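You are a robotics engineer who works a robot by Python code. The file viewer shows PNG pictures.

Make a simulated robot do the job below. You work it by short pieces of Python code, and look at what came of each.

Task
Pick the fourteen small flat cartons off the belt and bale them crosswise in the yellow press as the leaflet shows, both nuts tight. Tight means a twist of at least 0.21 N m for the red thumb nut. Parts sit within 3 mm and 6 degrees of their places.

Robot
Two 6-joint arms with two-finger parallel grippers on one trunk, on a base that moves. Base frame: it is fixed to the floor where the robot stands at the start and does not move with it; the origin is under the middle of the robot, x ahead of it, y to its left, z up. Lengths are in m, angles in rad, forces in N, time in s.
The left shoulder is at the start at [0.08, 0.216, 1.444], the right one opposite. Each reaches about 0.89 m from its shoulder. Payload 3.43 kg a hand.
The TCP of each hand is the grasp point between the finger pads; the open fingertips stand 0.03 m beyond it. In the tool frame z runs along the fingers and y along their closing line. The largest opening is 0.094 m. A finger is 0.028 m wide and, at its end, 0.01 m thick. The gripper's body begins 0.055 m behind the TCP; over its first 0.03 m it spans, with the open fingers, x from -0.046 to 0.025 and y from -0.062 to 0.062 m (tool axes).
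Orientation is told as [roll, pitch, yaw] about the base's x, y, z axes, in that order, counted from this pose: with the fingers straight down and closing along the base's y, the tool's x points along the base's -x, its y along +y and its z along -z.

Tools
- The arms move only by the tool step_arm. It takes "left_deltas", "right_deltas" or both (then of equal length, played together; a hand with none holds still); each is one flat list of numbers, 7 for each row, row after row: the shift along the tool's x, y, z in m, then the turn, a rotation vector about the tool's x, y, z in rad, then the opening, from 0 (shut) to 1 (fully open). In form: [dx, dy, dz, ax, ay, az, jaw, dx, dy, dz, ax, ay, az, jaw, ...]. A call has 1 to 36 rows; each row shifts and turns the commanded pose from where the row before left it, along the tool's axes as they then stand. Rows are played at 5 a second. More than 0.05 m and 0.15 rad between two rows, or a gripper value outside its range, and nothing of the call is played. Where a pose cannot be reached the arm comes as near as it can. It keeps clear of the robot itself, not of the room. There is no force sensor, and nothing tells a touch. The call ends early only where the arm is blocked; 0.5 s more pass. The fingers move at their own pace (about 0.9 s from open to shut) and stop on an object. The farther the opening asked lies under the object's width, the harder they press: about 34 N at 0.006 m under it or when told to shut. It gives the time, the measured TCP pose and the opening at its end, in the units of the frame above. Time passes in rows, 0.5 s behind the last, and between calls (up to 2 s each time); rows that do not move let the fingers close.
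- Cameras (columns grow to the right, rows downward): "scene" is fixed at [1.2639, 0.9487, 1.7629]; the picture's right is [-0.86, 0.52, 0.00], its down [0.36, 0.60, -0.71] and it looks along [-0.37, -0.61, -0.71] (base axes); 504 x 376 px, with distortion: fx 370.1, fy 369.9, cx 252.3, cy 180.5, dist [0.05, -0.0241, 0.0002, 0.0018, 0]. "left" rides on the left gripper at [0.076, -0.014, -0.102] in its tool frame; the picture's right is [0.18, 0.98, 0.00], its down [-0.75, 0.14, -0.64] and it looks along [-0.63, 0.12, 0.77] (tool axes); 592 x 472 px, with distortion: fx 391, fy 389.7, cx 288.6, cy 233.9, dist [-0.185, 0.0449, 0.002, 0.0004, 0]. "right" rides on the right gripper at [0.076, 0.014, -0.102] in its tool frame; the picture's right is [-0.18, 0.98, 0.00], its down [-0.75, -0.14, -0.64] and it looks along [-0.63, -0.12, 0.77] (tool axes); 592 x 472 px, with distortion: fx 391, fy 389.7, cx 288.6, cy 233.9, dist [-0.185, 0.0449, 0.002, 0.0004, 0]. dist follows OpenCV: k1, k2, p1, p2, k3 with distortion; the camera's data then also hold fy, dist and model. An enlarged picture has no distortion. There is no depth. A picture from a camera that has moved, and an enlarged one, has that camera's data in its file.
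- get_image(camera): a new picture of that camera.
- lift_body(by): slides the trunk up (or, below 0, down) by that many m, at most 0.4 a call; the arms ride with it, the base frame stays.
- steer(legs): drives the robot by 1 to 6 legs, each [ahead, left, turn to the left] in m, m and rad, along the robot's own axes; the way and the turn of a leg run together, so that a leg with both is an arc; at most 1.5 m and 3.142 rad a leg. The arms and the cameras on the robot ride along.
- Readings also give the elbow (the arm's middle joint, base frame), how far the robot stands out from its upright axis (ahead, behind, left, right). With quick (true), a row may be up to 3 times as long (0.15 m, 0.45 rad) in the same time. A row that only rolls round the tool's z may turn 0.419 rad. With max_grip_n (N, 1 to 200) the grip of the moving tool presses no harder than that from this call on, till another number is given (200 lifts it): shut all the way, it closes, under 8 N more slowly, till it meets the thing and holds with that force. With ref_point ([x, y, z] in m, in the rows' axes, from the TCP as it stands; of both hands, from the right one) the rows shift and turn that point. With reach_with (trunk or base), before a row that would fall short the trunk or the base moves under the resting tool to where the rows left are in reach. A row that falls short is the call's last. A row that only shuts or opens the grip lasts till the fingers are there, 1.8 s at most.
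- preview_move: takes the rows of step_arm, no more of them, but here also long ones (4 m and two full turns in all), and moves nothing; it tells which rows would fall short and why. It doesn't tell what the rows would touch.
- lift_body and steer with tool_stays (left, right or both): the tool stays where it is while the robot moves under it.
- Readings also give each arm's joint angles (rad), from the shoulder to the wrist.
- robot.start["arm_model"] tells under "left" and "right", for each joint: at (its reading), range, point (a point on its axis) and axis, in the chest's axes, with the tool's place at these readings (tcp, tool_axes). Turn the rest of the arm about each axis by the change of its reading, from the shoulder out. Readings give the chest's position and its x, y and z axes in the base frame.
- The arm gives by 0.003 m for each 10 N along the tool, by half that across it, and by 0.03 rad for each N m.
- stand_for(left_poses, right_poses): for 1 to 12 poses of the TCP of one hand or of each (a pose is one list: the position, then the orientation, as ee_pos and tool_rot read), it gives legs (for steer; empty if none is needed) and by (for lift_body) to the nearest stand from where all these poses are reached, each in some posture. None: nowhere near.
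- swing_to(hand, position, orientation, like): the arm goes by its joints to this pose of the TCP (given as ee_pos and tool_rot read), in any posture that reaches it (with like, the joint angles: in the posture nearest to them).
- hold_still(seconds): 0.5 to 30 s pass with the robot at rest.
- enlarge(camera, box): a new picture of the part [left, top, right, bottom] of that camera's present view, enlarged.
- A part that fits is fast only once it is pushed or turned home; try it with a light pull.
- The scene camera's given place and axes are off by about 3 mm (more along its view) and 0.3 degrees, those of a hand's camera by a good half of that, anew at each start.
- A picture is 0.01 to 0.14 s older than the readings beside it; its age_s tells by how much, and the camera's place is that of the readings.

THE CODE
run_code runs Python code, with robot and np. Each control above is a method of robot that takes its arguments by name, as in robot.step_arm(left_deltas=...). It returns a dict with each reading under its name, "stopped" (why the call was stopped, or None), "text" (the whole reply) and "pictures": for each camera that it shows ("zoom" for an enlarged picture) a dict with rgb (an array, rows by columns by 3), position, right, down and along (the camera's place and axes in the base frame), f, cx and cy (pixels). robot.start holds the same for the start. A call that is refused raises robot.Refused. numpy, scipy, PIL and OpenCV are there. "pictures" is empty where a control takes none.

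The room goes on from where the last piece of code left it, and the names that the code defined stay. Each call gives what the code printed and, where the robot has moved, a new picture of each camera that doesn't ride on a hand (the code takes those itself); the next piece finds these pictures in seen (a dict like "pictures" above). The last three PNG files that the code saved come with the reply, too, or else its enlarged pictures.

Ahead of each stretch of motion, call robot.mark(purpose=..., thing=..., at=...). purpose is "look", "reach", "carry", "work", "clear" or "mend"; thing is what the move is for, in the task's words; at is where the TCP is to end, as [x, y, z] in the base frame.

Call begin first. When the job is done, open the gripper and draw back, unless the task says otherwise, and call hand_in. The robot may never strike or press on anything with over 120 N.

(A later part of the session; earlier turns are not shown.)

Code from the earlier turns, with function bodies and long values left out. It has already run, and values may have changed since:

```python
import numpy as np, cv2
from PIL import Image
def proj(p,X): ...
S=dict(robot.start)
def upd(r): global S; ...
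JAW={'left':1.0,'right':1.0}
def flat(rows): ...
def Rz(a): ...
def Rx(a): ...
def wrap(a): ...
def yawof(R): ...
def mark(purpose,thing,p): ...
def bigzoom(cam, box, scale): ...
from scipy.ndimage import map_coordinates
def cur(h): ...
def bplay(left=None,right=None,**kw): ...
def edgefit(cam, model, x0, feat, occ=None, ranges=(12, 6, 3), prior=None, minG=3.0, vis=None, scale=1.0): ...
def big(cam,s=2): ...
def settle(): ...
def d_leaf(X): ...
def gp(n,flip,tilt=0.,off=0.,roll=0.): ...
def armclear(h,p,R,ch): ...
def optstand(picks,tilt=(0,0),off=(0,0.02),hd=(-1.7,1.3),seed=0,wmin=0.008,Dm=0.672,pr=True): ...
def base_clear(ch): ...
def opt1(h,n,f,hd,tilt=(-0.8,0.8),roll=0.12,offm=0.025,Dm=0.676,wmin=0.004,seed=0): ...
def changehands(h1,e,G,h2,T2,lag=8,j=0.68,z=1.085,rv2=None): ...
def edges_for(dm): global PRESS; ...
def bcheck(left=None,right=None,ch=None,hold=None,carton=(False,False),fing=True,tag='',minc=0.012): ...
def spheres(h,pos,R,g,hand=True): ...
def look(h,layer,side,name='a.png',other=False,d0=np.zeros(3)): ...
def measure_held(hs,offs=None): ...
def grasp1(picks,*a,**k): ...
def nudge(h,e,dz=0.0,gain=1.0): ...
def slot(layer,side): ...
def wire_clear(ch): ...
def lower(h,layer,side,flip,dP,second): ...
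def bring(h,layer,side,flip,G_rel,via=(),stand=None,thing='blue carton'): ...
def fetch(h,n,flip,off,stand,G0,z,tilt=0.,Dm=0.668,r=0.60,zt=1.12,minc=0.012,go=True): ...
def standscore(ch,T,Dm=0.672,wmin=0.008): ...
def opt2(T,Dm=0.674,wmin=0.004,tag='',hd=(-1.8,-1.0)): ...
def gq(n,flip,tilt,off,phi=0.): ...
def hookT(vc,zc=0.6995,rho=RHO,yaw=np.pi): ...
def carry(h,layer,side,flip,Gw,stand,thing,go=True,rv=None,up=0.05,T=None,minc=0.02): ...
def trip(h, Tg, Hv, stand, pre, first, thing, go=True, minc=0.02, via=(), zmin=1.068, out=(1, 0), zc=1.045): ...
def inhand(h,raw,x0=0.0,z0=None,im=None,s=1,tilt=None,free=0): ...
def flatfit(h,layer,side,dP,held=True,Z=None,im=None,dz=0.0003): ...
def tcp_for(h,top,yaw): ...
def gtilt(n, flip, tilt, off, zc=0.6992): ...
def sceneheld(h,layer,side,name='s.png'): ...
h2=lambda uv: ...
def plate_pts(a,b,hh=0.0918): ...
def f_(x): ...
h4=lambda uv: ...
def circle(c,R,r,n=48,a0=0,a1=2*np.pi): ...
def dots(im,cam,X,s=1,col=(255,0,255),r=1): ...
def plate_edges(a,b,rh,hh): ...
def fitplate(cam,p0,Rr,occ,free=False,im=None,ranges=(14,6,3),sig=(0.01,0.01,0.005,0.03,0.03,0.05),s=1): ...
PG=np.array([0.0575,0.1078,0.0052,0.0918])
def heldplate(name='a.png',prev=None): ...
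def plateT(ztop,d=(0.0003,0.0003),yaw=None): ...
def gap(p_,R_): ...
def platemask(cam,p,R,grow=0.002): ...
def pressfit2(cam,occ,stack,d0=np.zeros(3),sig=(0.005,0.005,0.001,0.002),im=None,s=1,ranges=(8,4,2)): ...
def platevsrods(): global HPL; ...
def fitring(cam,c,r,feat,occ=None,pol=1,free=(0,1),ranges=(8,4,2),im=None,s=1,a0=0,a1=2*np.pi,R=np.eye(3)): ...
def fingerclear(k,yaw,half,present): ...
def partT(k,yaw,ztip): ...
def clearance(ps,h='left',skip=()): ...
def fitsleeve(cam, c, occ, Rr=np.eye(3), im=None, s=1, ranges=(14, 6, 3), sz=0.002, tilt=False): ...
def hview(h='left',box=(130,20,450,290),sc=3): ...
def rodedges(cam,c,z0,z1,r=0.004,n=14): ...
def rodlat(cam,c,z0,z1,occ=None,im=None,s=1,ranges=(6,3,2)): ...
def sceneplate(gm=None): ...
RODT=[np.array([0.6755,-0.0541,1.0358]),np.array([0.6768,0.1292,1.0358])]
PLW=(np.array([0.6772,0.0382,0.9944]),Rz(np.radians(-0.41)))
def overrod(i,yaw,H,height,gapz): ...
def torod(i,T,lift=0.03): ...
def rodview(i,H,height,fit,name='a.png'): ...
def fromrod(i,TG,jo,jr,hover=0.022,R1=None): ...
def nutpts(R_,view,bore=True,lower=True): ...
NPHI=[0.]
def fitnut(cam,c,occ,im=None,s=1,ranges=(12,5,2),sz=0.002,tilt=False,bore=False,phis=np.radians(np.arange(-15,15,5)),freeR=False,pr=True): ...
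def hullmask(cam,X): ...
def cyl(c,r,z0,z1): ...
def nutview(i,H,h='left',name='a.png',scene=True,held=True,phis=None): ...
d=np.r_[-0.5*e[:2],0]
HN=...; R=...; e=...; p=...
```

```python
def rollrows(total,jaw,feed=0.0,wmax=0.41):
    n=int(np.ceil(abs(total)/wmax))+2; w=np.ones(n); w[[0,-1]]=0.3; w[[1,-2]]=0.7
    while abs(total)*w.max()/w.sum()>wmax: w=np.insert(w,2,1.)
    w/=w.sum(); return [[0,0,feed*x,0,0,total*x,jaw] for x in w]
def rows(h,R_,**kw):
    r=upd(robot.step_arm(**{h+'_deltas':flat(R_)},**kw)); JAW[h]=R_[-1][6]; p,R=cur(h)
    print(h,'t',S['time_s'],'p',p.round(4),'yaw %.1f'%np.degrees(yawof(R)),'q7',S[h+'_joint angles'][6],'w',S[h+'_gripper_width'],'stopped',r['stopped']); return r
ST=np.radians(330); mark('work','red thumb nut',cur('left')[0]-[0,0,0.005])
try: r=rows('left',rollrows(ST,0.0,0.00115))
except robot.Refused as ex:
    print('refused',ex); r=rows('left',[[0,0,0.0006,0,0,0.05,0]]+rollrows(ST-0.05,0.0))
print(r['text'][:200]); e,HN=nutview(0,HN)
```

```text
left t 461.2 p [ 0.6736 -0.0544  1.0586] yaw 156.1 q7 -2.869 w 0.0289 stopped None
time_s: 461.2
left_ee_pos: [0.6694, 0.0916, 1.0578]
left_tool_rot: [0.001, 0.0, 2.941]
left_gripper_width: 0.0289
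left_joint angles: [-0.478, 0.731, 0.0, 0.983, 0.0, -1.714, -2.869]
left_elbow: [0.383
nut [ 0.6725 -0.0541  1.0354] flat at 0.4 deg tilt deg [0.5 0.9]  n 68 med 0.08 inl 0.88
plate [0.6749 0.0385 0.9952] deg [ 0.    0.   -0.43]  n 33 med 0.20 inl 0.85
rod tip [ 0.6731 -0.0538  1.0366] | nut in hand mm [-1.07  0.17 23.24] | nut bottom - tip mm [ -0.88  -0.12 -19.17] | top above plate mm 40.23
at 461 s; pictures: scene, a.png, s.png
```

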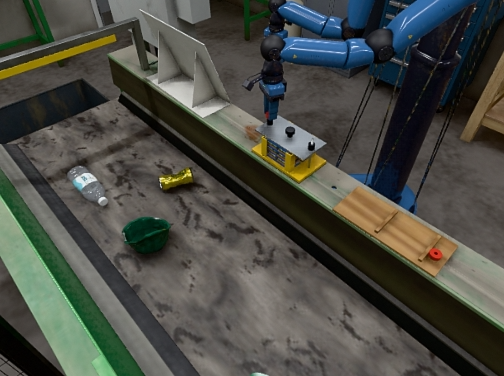

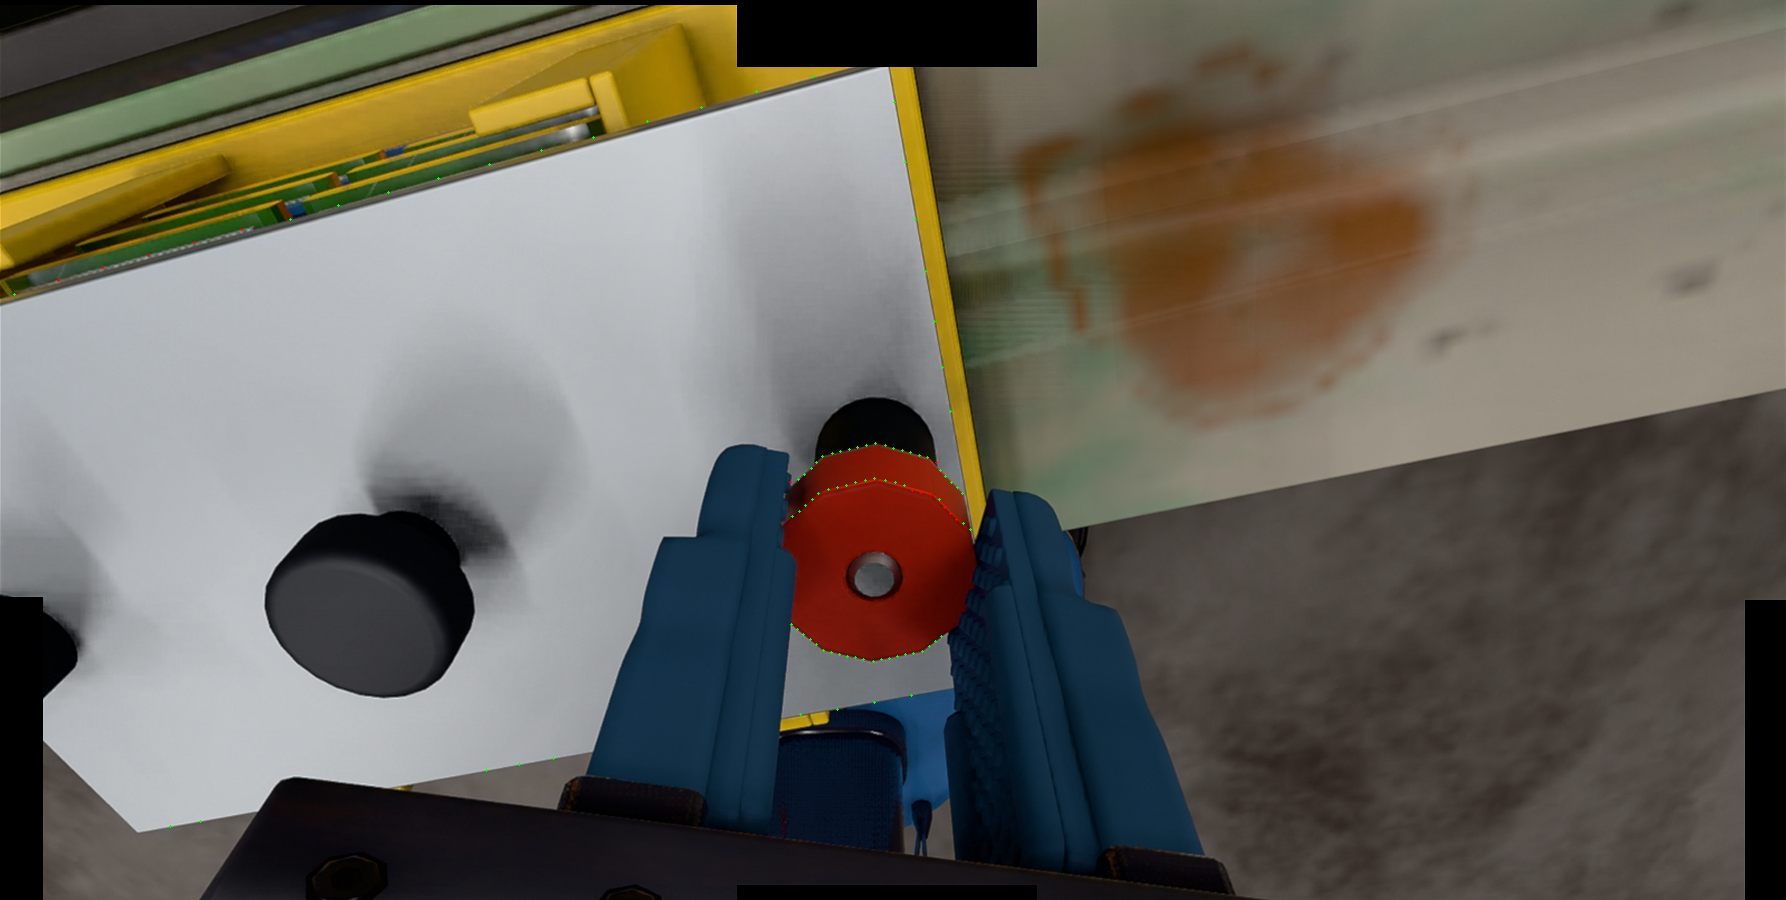

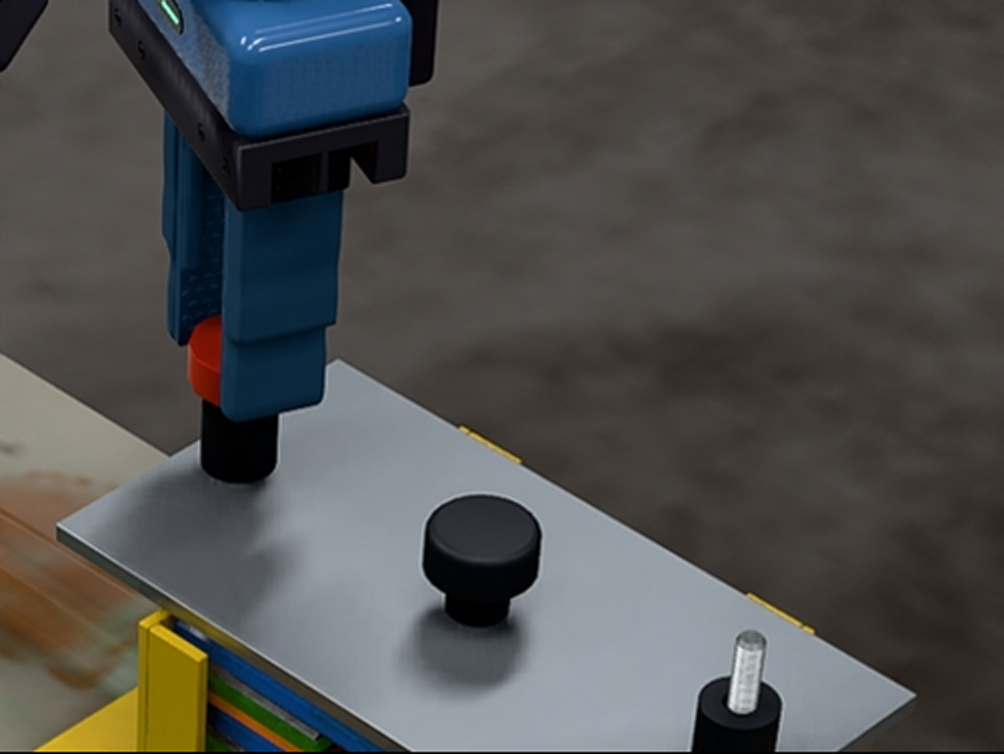

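```python
JO=0.43
def stroke(back,turn,grip=14,feed=0.00125,h='left'):
    R_=[[0,0,0,0,0,0,JO]]+rollrows(-back,JO)+[[0,0,0,0,0,0,0.0]]; rows(h,R_,max_grip_n=grip)
    return rows(h,rollrows(turn,0.0,feed*turn/(2*np.pi)),max_grip_n=grip)
def nutstate(i,name='a.png'):
    global HN
    cam,T,occ,im=hview('left',box=(200,90,400,270),sc=5); c0_=T[0]+T[1]@HN
    c_,R_=fitnut(cam,c0_,occ|hullmask(cam,cyl(c0_,0.0055,c0_[2],c0_[2]+0.006)),im=im,ranges=(24,10,4),pr=False); HN=T[1].T@(c_-T[0])
    F=cam['rgb'][...,1:].astype(np.float32).mean(2,keepdims=True); best=None
    for z in np.arange(-0.002,0.0062,0.0001):
        X,_,In=circle(c_+[0,0,z],np.eye(3),0.0030,32); a=proj(cam,X+0.0003*In); b=proj(cam,X-0.0004*In); v=np.mean(map_coordinates(F[...,0],a.T[::-1],order=1)-map_coordinates(F[...,0],b.T[::-1],order=1))
        if best is None or v>best[0]: best=(v,z)
    dots(im,cam,circle(c_+[0,0,best[1]],np.eye(3),0.003,24)[0]); Image.fromarray(im).save(name)
    rel_=(NPHI[0]-yawof(T[1])+np.pi/12)%(np.pi/6)-np.pi/12
    print('>> nut top z %.4f  tip out %.1f mm (%.0f)  in hand'%(c_[2],best[1]*1000,best[0]),(HN*1000).round(2),'flat vs hand %.1f deg, in room %.1f'%(np.degrees(rel_),np.degrees(NPHI[0])))
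nutstate(0,'a.png')
stroke(ST,ST); nutstate(0,'b.png')
stroke(ST,ST); nutstate(0,'c.png')
```

```text
>> nut top z 1.0355  tip out 0.8 mm (55)  in hand [-1.25  0.19 23.15] flat vs hand -5.6 deg, in room 0.6
left t 466.8 p [ 0.6753 -0.0536  1.0576] yaw 126.4 q7 2.896 w 0.0311 stopped None
left t 470.6 p [ 0.6742 -0.0537  1.0566] yaw 156.0 q7 -2.871 w 0.031 stopped None
>> nut top z 1.0347  tip out -2.0 mm (50)  in hand [-1.26  0.21 21.88] flat vs hand -5.7 deg, in room 0.3
left t 476.1 p [ 0.6744 -0.0537  1.0556] yaw 126.5 q7 2.897 w 0.0312 stopped None
left t 479.9 p [ 0.6745 -0.0539  1.0542] yaw 156.0 q7 -2.871 w 0.0312 stopped None
>> nut top z 1.0332  tip out -2.0 mm (60)  in hand [-0.98  0.2  20.99] flat vs hand -5.9 deg, in room 0.1
at 480 s; pictures: scene, a.png, b.png, c.png
```

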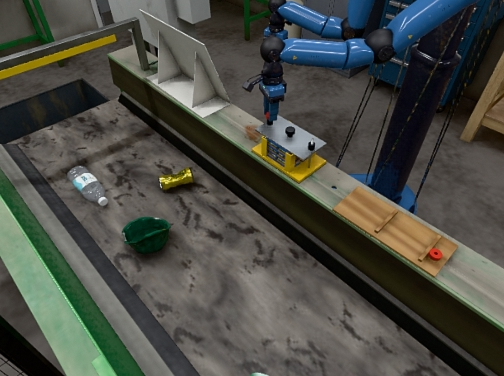

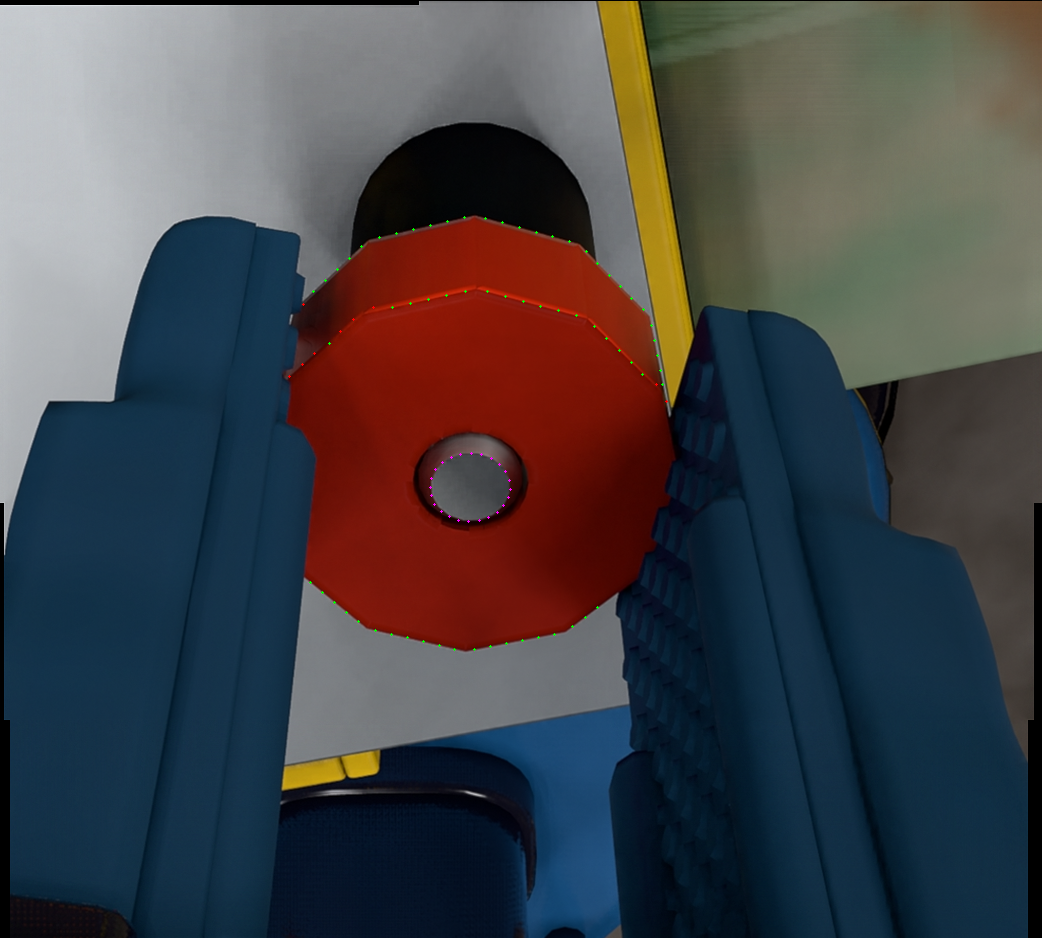

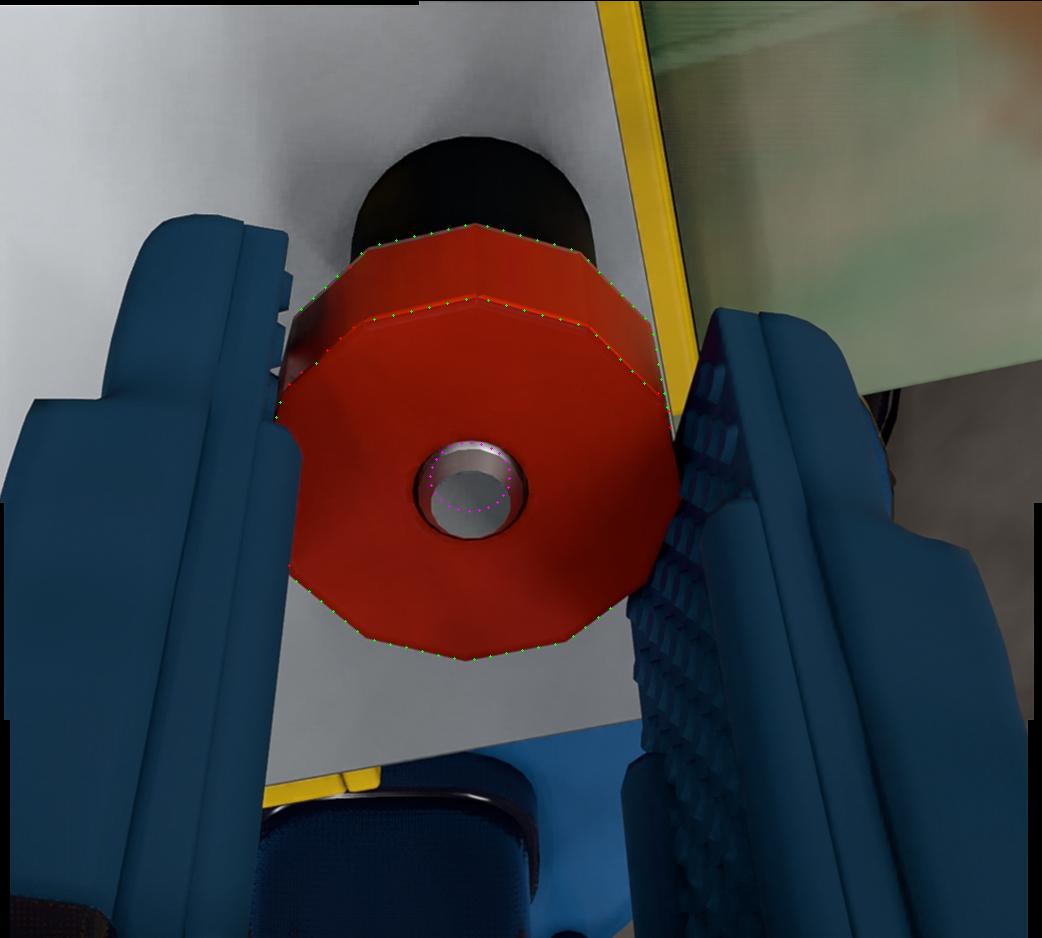

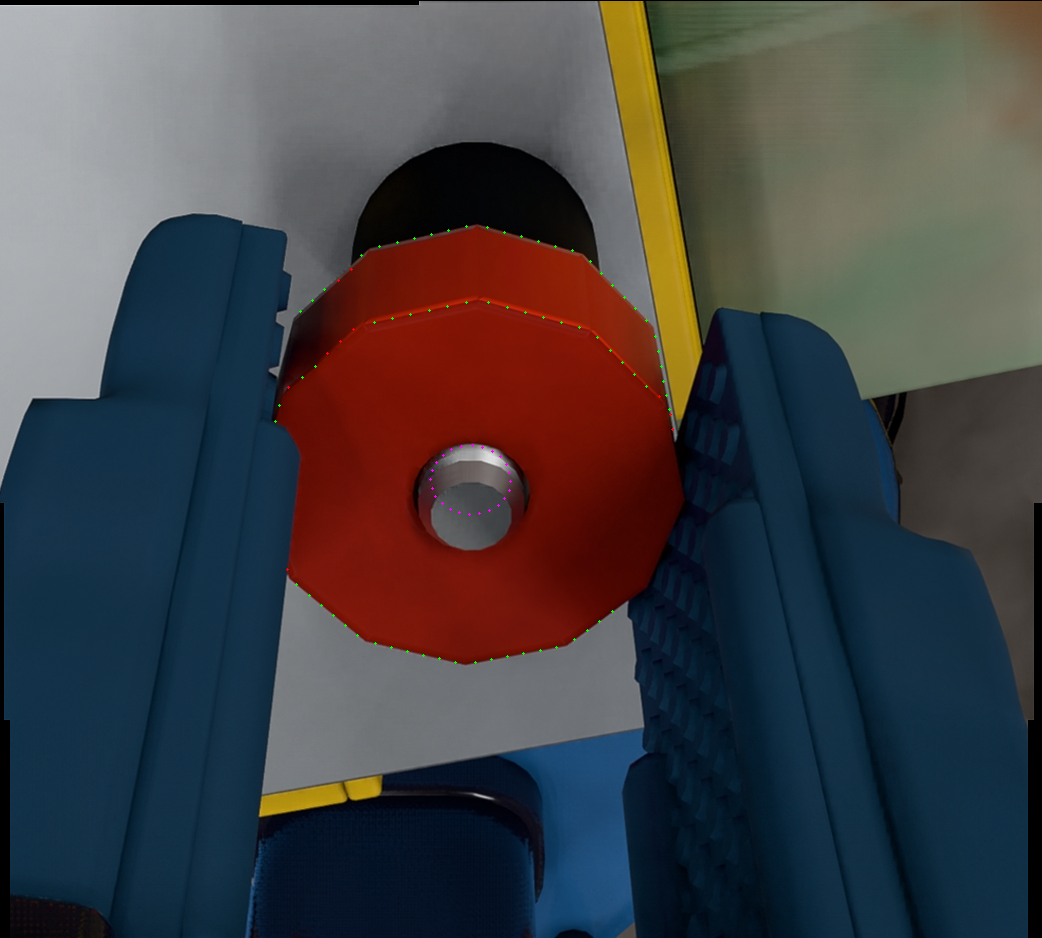

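```python
def plateyaw():
    cam,T,occ,im=hview('left',box=(0,0,592,300),sc=2)
    for X in(cyl(RODT[0],0.019,0.993,1.04),cyl(PLW[0],0.019,0.995,1.026),cyl(RODT[1],0.019,0.993,1.04)): occ=occ|hullmask(cam,X)
    import io,contextlib
    with contextlib.redirect_stdout(io.StringIO()): p,R,x=fitplate(cam,PLW[0],PLW[1],occ,ranges=(16,6,3),sig=(0.01,0.01,0.002,0.002,0.002,0.1))
    return wrap(yawof(T[1])-np.arctan2(R[1,0],R[0,0]))
def flatrel(): return (NPHI[0]-yawof(cur('left')[1])+np.pi/12)%(np.pi/6)-np.pi/12
rows('left',[[0,0,0,0,0,0,JO]]+rollrows(-ST,JO)+[[0,0,0,0,0,0,0.0]],max_grip_n=14); nutstate(0,'a.png'); f0=flatrel(); py0=plateyaw(); q0=S['left_joint angles'][6]; tot=0
for k in range(3):
    st=np.radians(105); rows('left',rollrows(st,0.0,0.0002),max_grip_n=14); tot+=st; nutstate(0,'b.png')
    print('   lag by joint %.4f  by plate %.4f'%(S['left_joint angles'][6]-(q0-tot),wrap(plateyaw()-(py0-tot))))
    if abs(flatrel()-f0)>np.radians(1.5): break
```

```text
left t 485.4 p [ 0.6743 -0.0528  1.0552] yaw 126.5 q7 2.896 w 0.0296 stopped None
>> nut top z 1.0340  tip out 3.1 mm (76)  in hand [-0.41  0.22 21.18] flat vs hand -6.1 deg, in room 0.4
left t 487.2 p [ 0.6744 -0.0533  1.0546] yaw 21.2 q7 1.058 w 0.029 stopped None
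>> nut top z 1.0334  tip out 3.1 mm (115)  in hand [-0.43  0.19 21.21] flat vs hand -6.1 deg, in room -14.9
   lag by joint -0.0054  by plate -0.0013
left t 488.9 p [ 0.675  -0.0544  1.0536] yaw -83.8 q7 -0.773 w 0.029 stopped None
>> nut top z 1.0324  tip out 3.5 mm (162)  in hand [-0.4   0.21 21.15] flat vs hand -6.2 deg, in room 0.0
   lag by joint -0.0038  by plate -0.0016
left t 490.7 p [ 0.6733 -0.054   1.0533] yaw 171.0 q7 -2.609 w 0.029 stopped None
>> nut top z 1.0321  tip out 4.2 mm (82)  in hand [-0.43  0.22 21.18] flat vs hand -6.3 deg, in room 14.7
   lag by joint -0.0072  by plate -0.0072
at 491 s; pictures: scene, a.png, b.png
```

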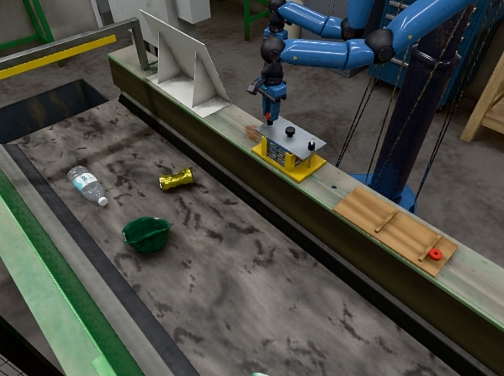

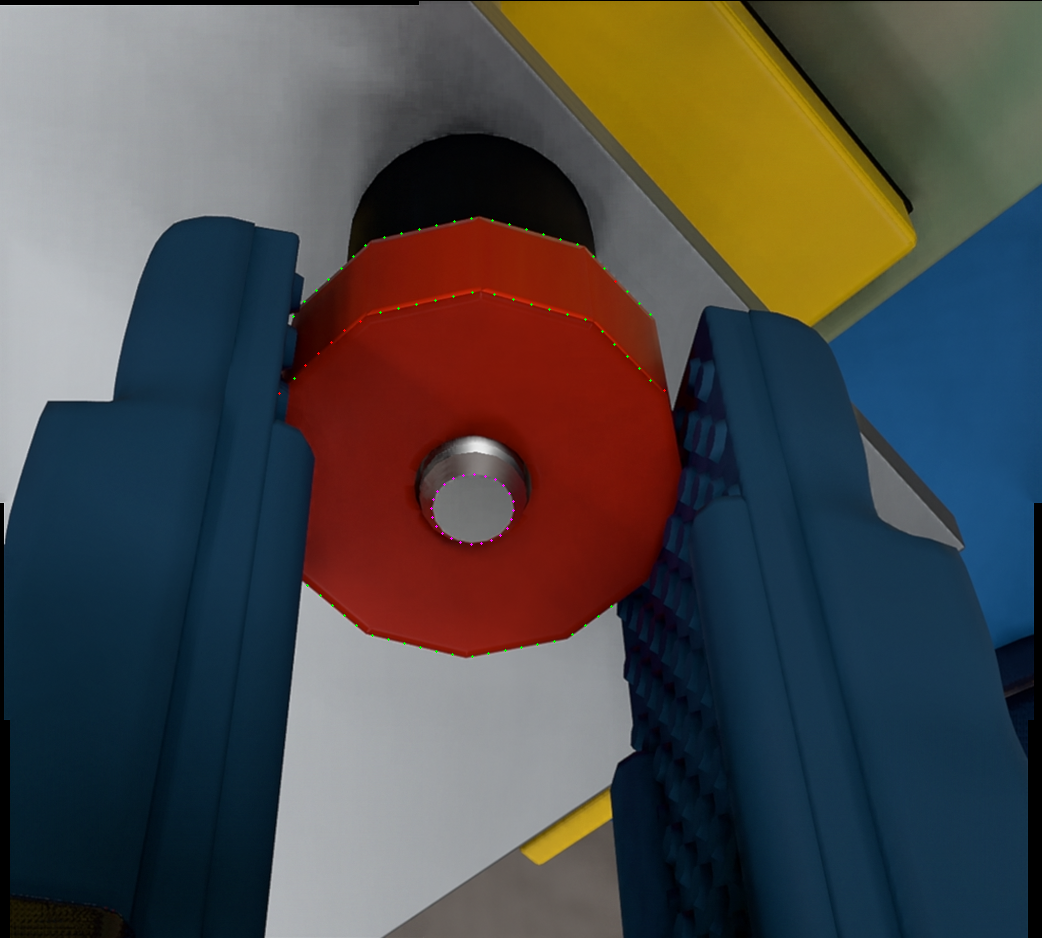

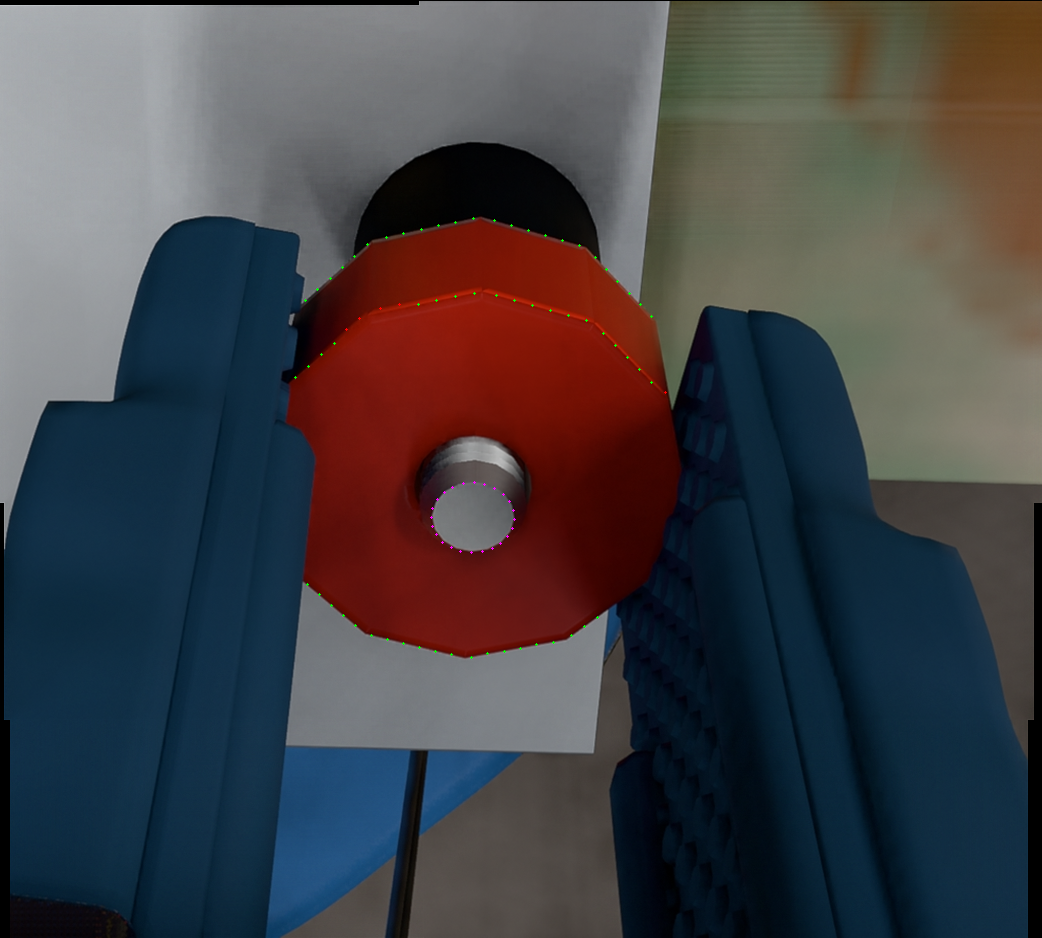

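```python
cs,ims,y=sceneplate(); Image.fromarray(ims).save('s.png')
def model(y):
    X,Tn,In=plate_edges(*PG); Rr=Rz(y[2])@Rx(y[3])@PLW[1]; k=(X[:,0]>0.05)|(np.abs(X[:,1])>0.1)|((X[:,0]<-0.05)&(X[:,1]>-0.01)); return (PLW[0]+[y[0],y[1],0]+X@Rr.T)[k],(Tn@Rr.T)[k],None
y,info=edgefit(cs,model,np.r_[y,0],cs['rgb'].astype(np.float32),None,(3,2),scale=1); print((y[:2]*1000).round(2),np.degrees(y[2:]).round(2),info['med'])
Zs=bigzoom('scene',[250,85,334,148],6); Image.fromarray(big(Zs)).save('b.png')
```

```text
scene plate shift mm [ 0.71 -0.83] deg 0.26 70 0.24
[ 0.8  -0.88] [ 0.39 -0.07] 0.13486731478853473
at 491 s; pictures: s.png, b.png
```

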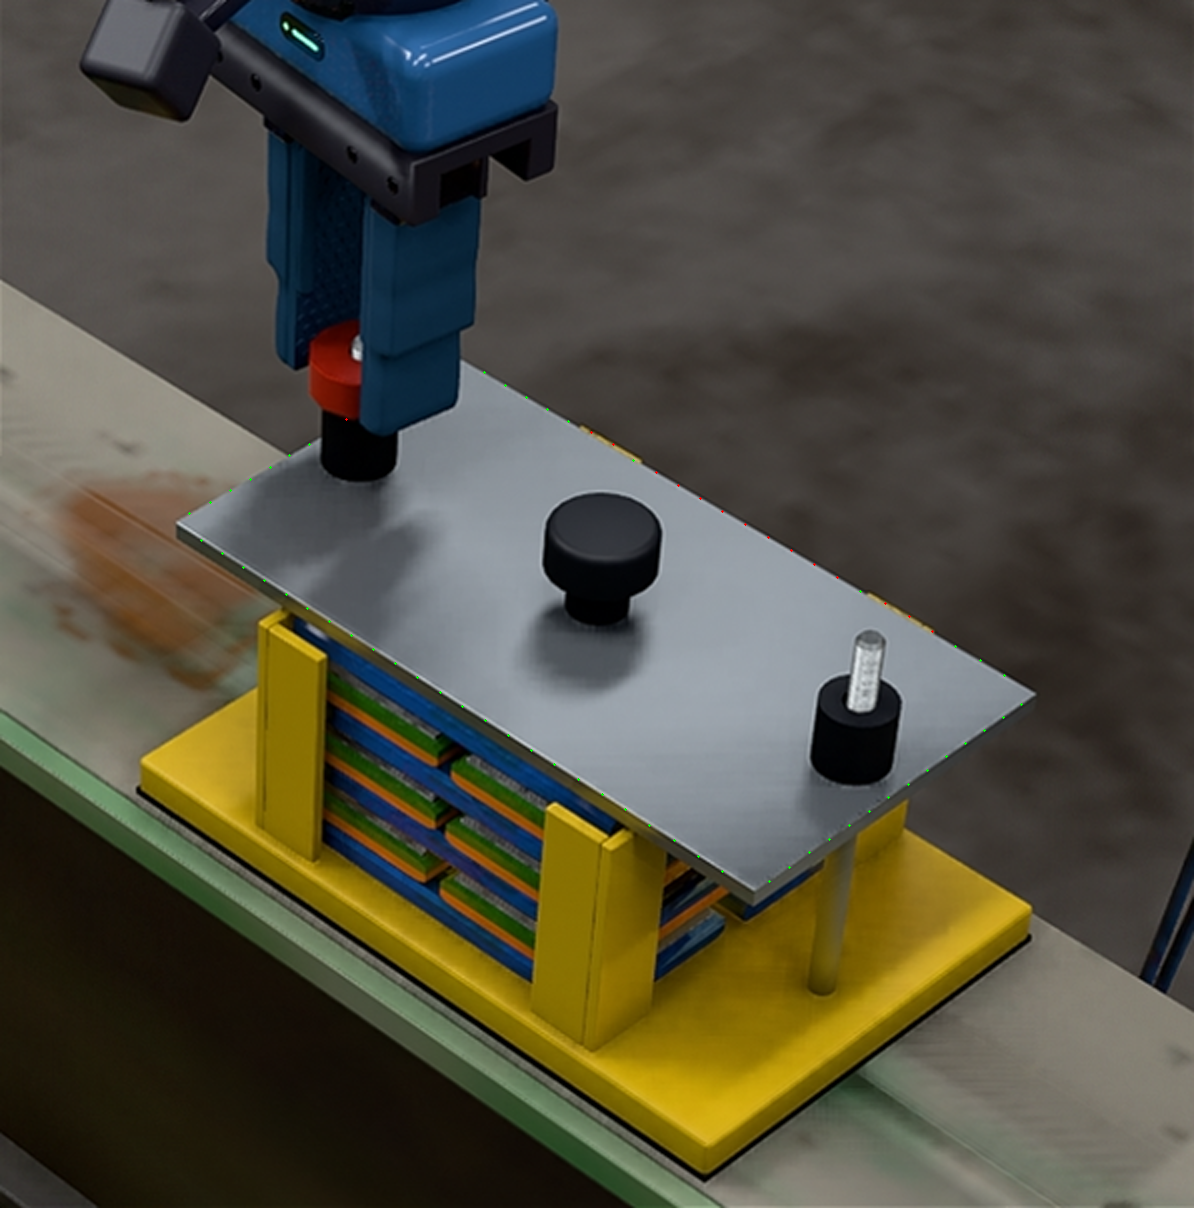

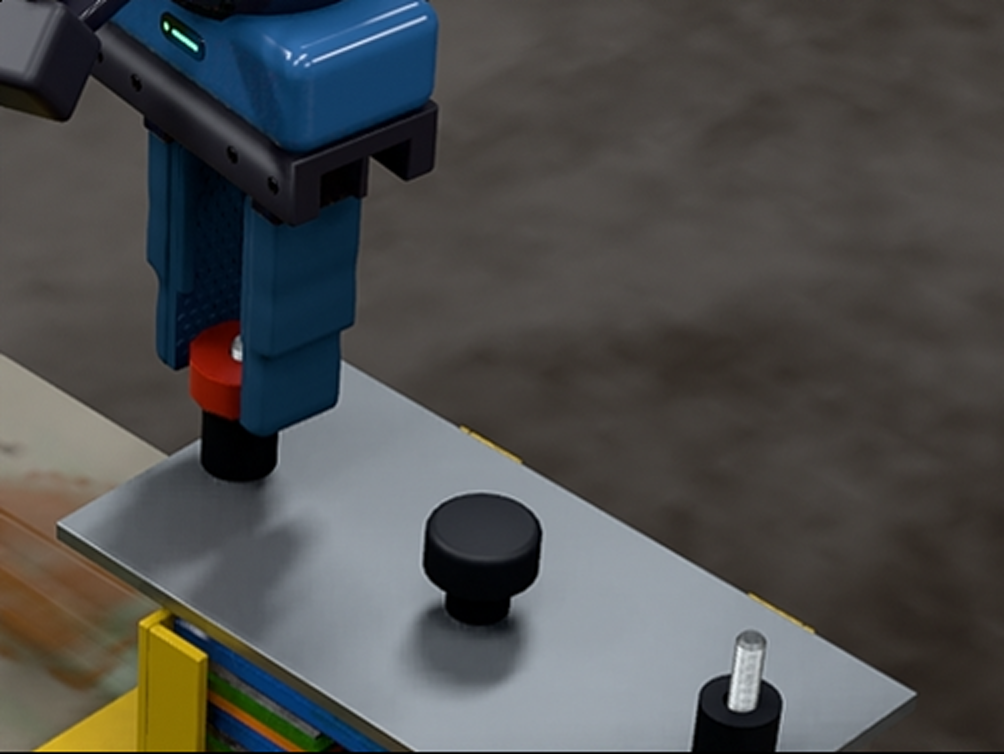

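```python
def seatsteps(i,back,grip,steps,name='b.png'):
    rows('left',[[0,0,-0.0004,0,0,0,JO]]+rollrows(-back,JO)+[[0,0,0,0,0,0,0.0]],max_grip_n=grip); nutstate(i,'a.png'); f0=flatrel(); py0=plateyaw(); q0=S['left_joint angles'][6]; tot=0
    for st in np.radians(steps):
        rows('left',rollrows(st,0.0,0.0002*st/1.83),max_grip_n=grip); tot+=st; nutstate(i,name)
        print('   lag by joint %.4f  by plate %.4f'%(S['left_joint angles'][6]-(q0-tot),wrap(plateyaw()-(py0-tot))))
        if abs(flatrel()-f0)>np.radians(1.5): return True
    return False
seatsteps(0,np.radians(315),14,(105,105,105))
```

```text
left t 496.0 p [ 0.6745 -0.0536  1.0551] yaw 126.4 q7 2.896 w 0.029 stopped None
>> nut top z 1.0328  tip out 4.2 mm (74)  in hand [-0.71  0.22 22.36] flat vs hand 8.0 deg, in room 14.4
left t 497.8 p [ 0.6743 -0.0532  1.0537] yaw 21.2 q7 1.058 w 0.0289 stopped None
>> nut top z 1.0313  tip out 4.5 mm (124)  in hand [-0.77  0.23 22.4 ] flat vs hand 8.0 deg, in room -0.8
   lag by joint -0.0054  by plate -0.0055
left t 499.5 p [ 0.674  -0.0542  1.0538] yaw -83.8 q7 -0.773 w 0.0289 stopped None
>> nut top z 1.0314  tip out 4.5 mm (155)  in hand [-0.78  0.22 22.41] flat vs hand 8.0 deg, in room 14.2
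   lag by joint -0.0038  by plate 0.0007
left t 501.8 p [ 0.6735 -0.054   1.0531] yaw 171.1 q7 -2.608 w 0.0289 stopped None
>> nut top z 1.0307  tip out 5.2 mm (88)  in hand [-0.76  0.21 22.37] flat vs hand 8.1 deg, in room -0.8
   lag by joint -0.0062  by plate -0.0005
at 502 s; pictures: scene, a.png, b.png
```

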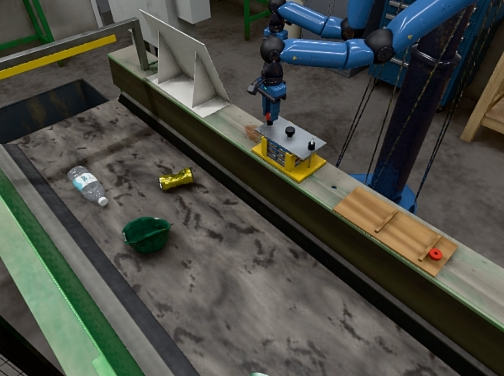

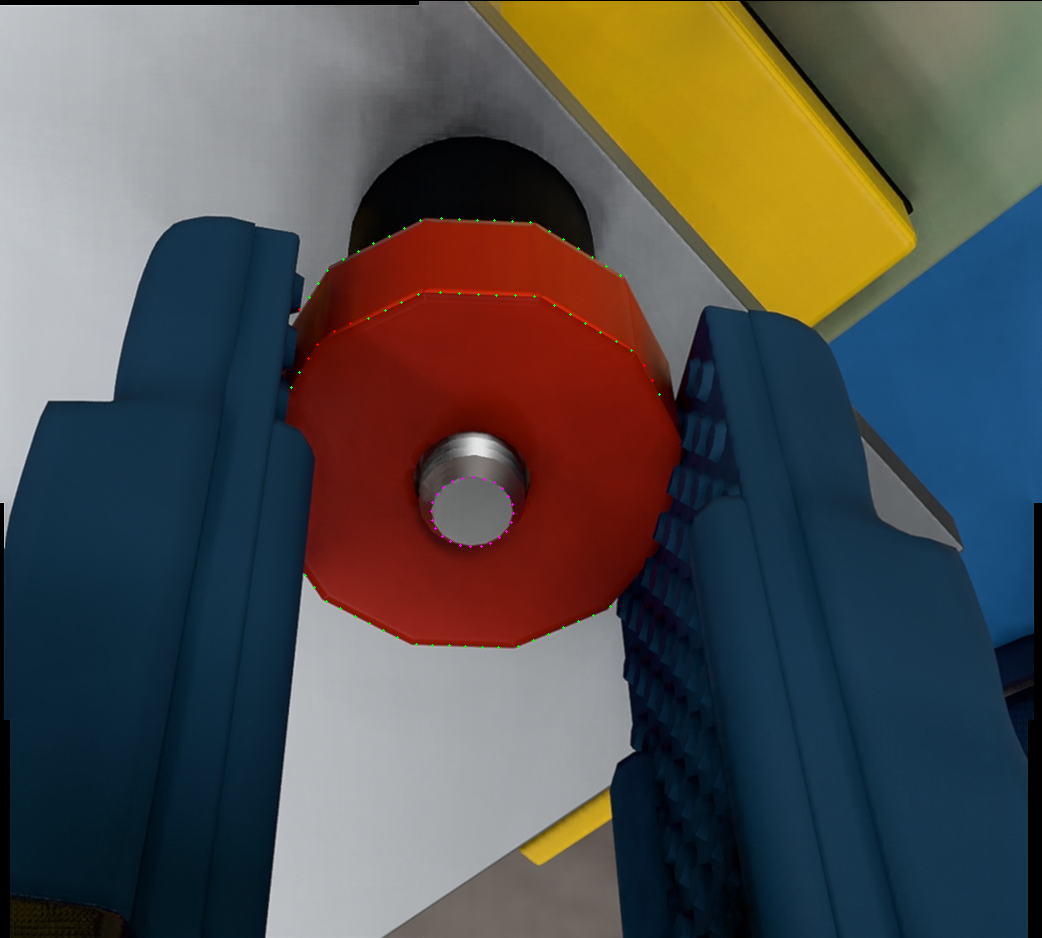

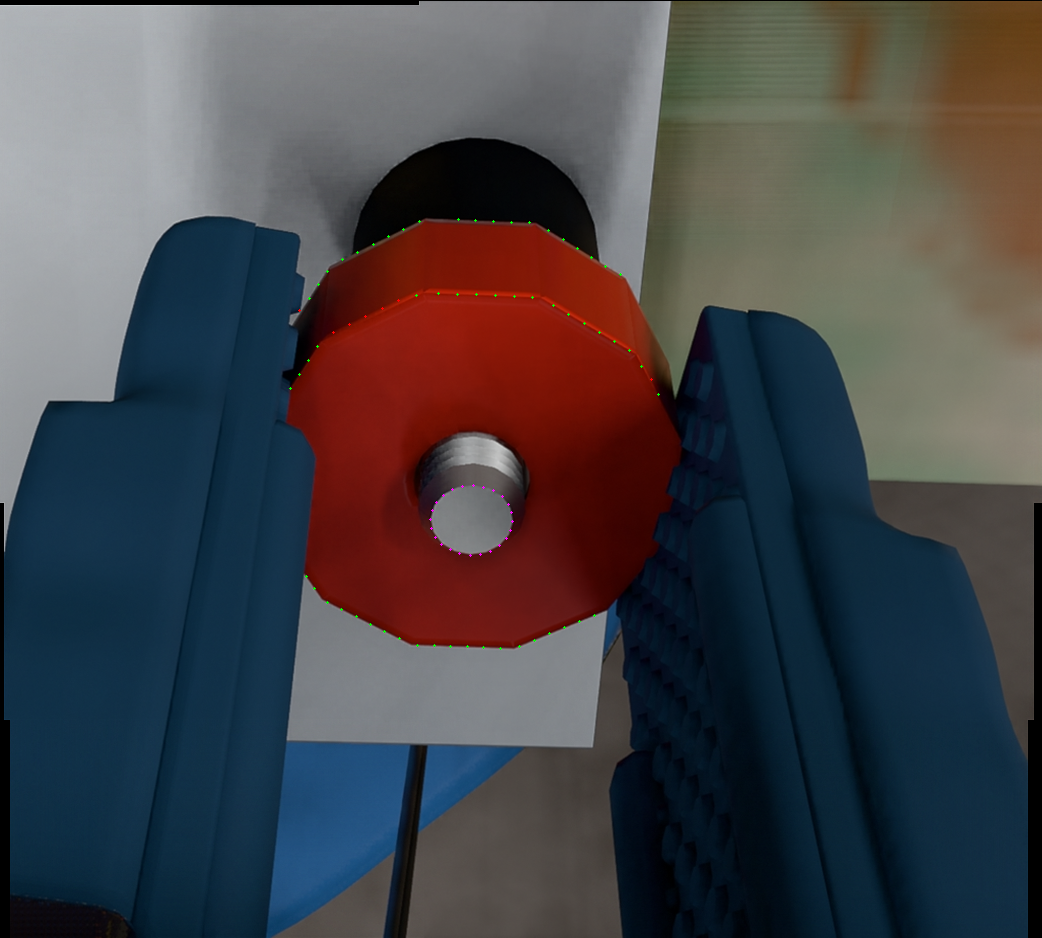

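```python
cs_old=cs; cs,ims,y=sceneplate(); Image.fromarray(ims).save('s.png')
y,info=edgefit(cs,model,np.r_[y,0],cs['rgb'].astype(np.float32),None,(5,3,2),scale=1); print((y[:2]*1000).round(2),np.degrees(y[2:]).round(2),info['med'])
a_=big(cs_old)[330:1000,130:1080].astype(int); b_=big(cs)[330:1000,130:1080].astype(int); Image.fromarray(np.dstack([a_.mean(2),b_.mean(2),b_.mean(2)]).astype(np.uint8)).resize((1900,1340)).save('b.png')
```

```text
scene plate shift mm [ 0.94 -1.57] deg 0.69 72 0.52
[ 1.05 -0.98] [0.36 0.5 ] 0.15055087912697315
at 502 s; pictures: s.png, b.png
```

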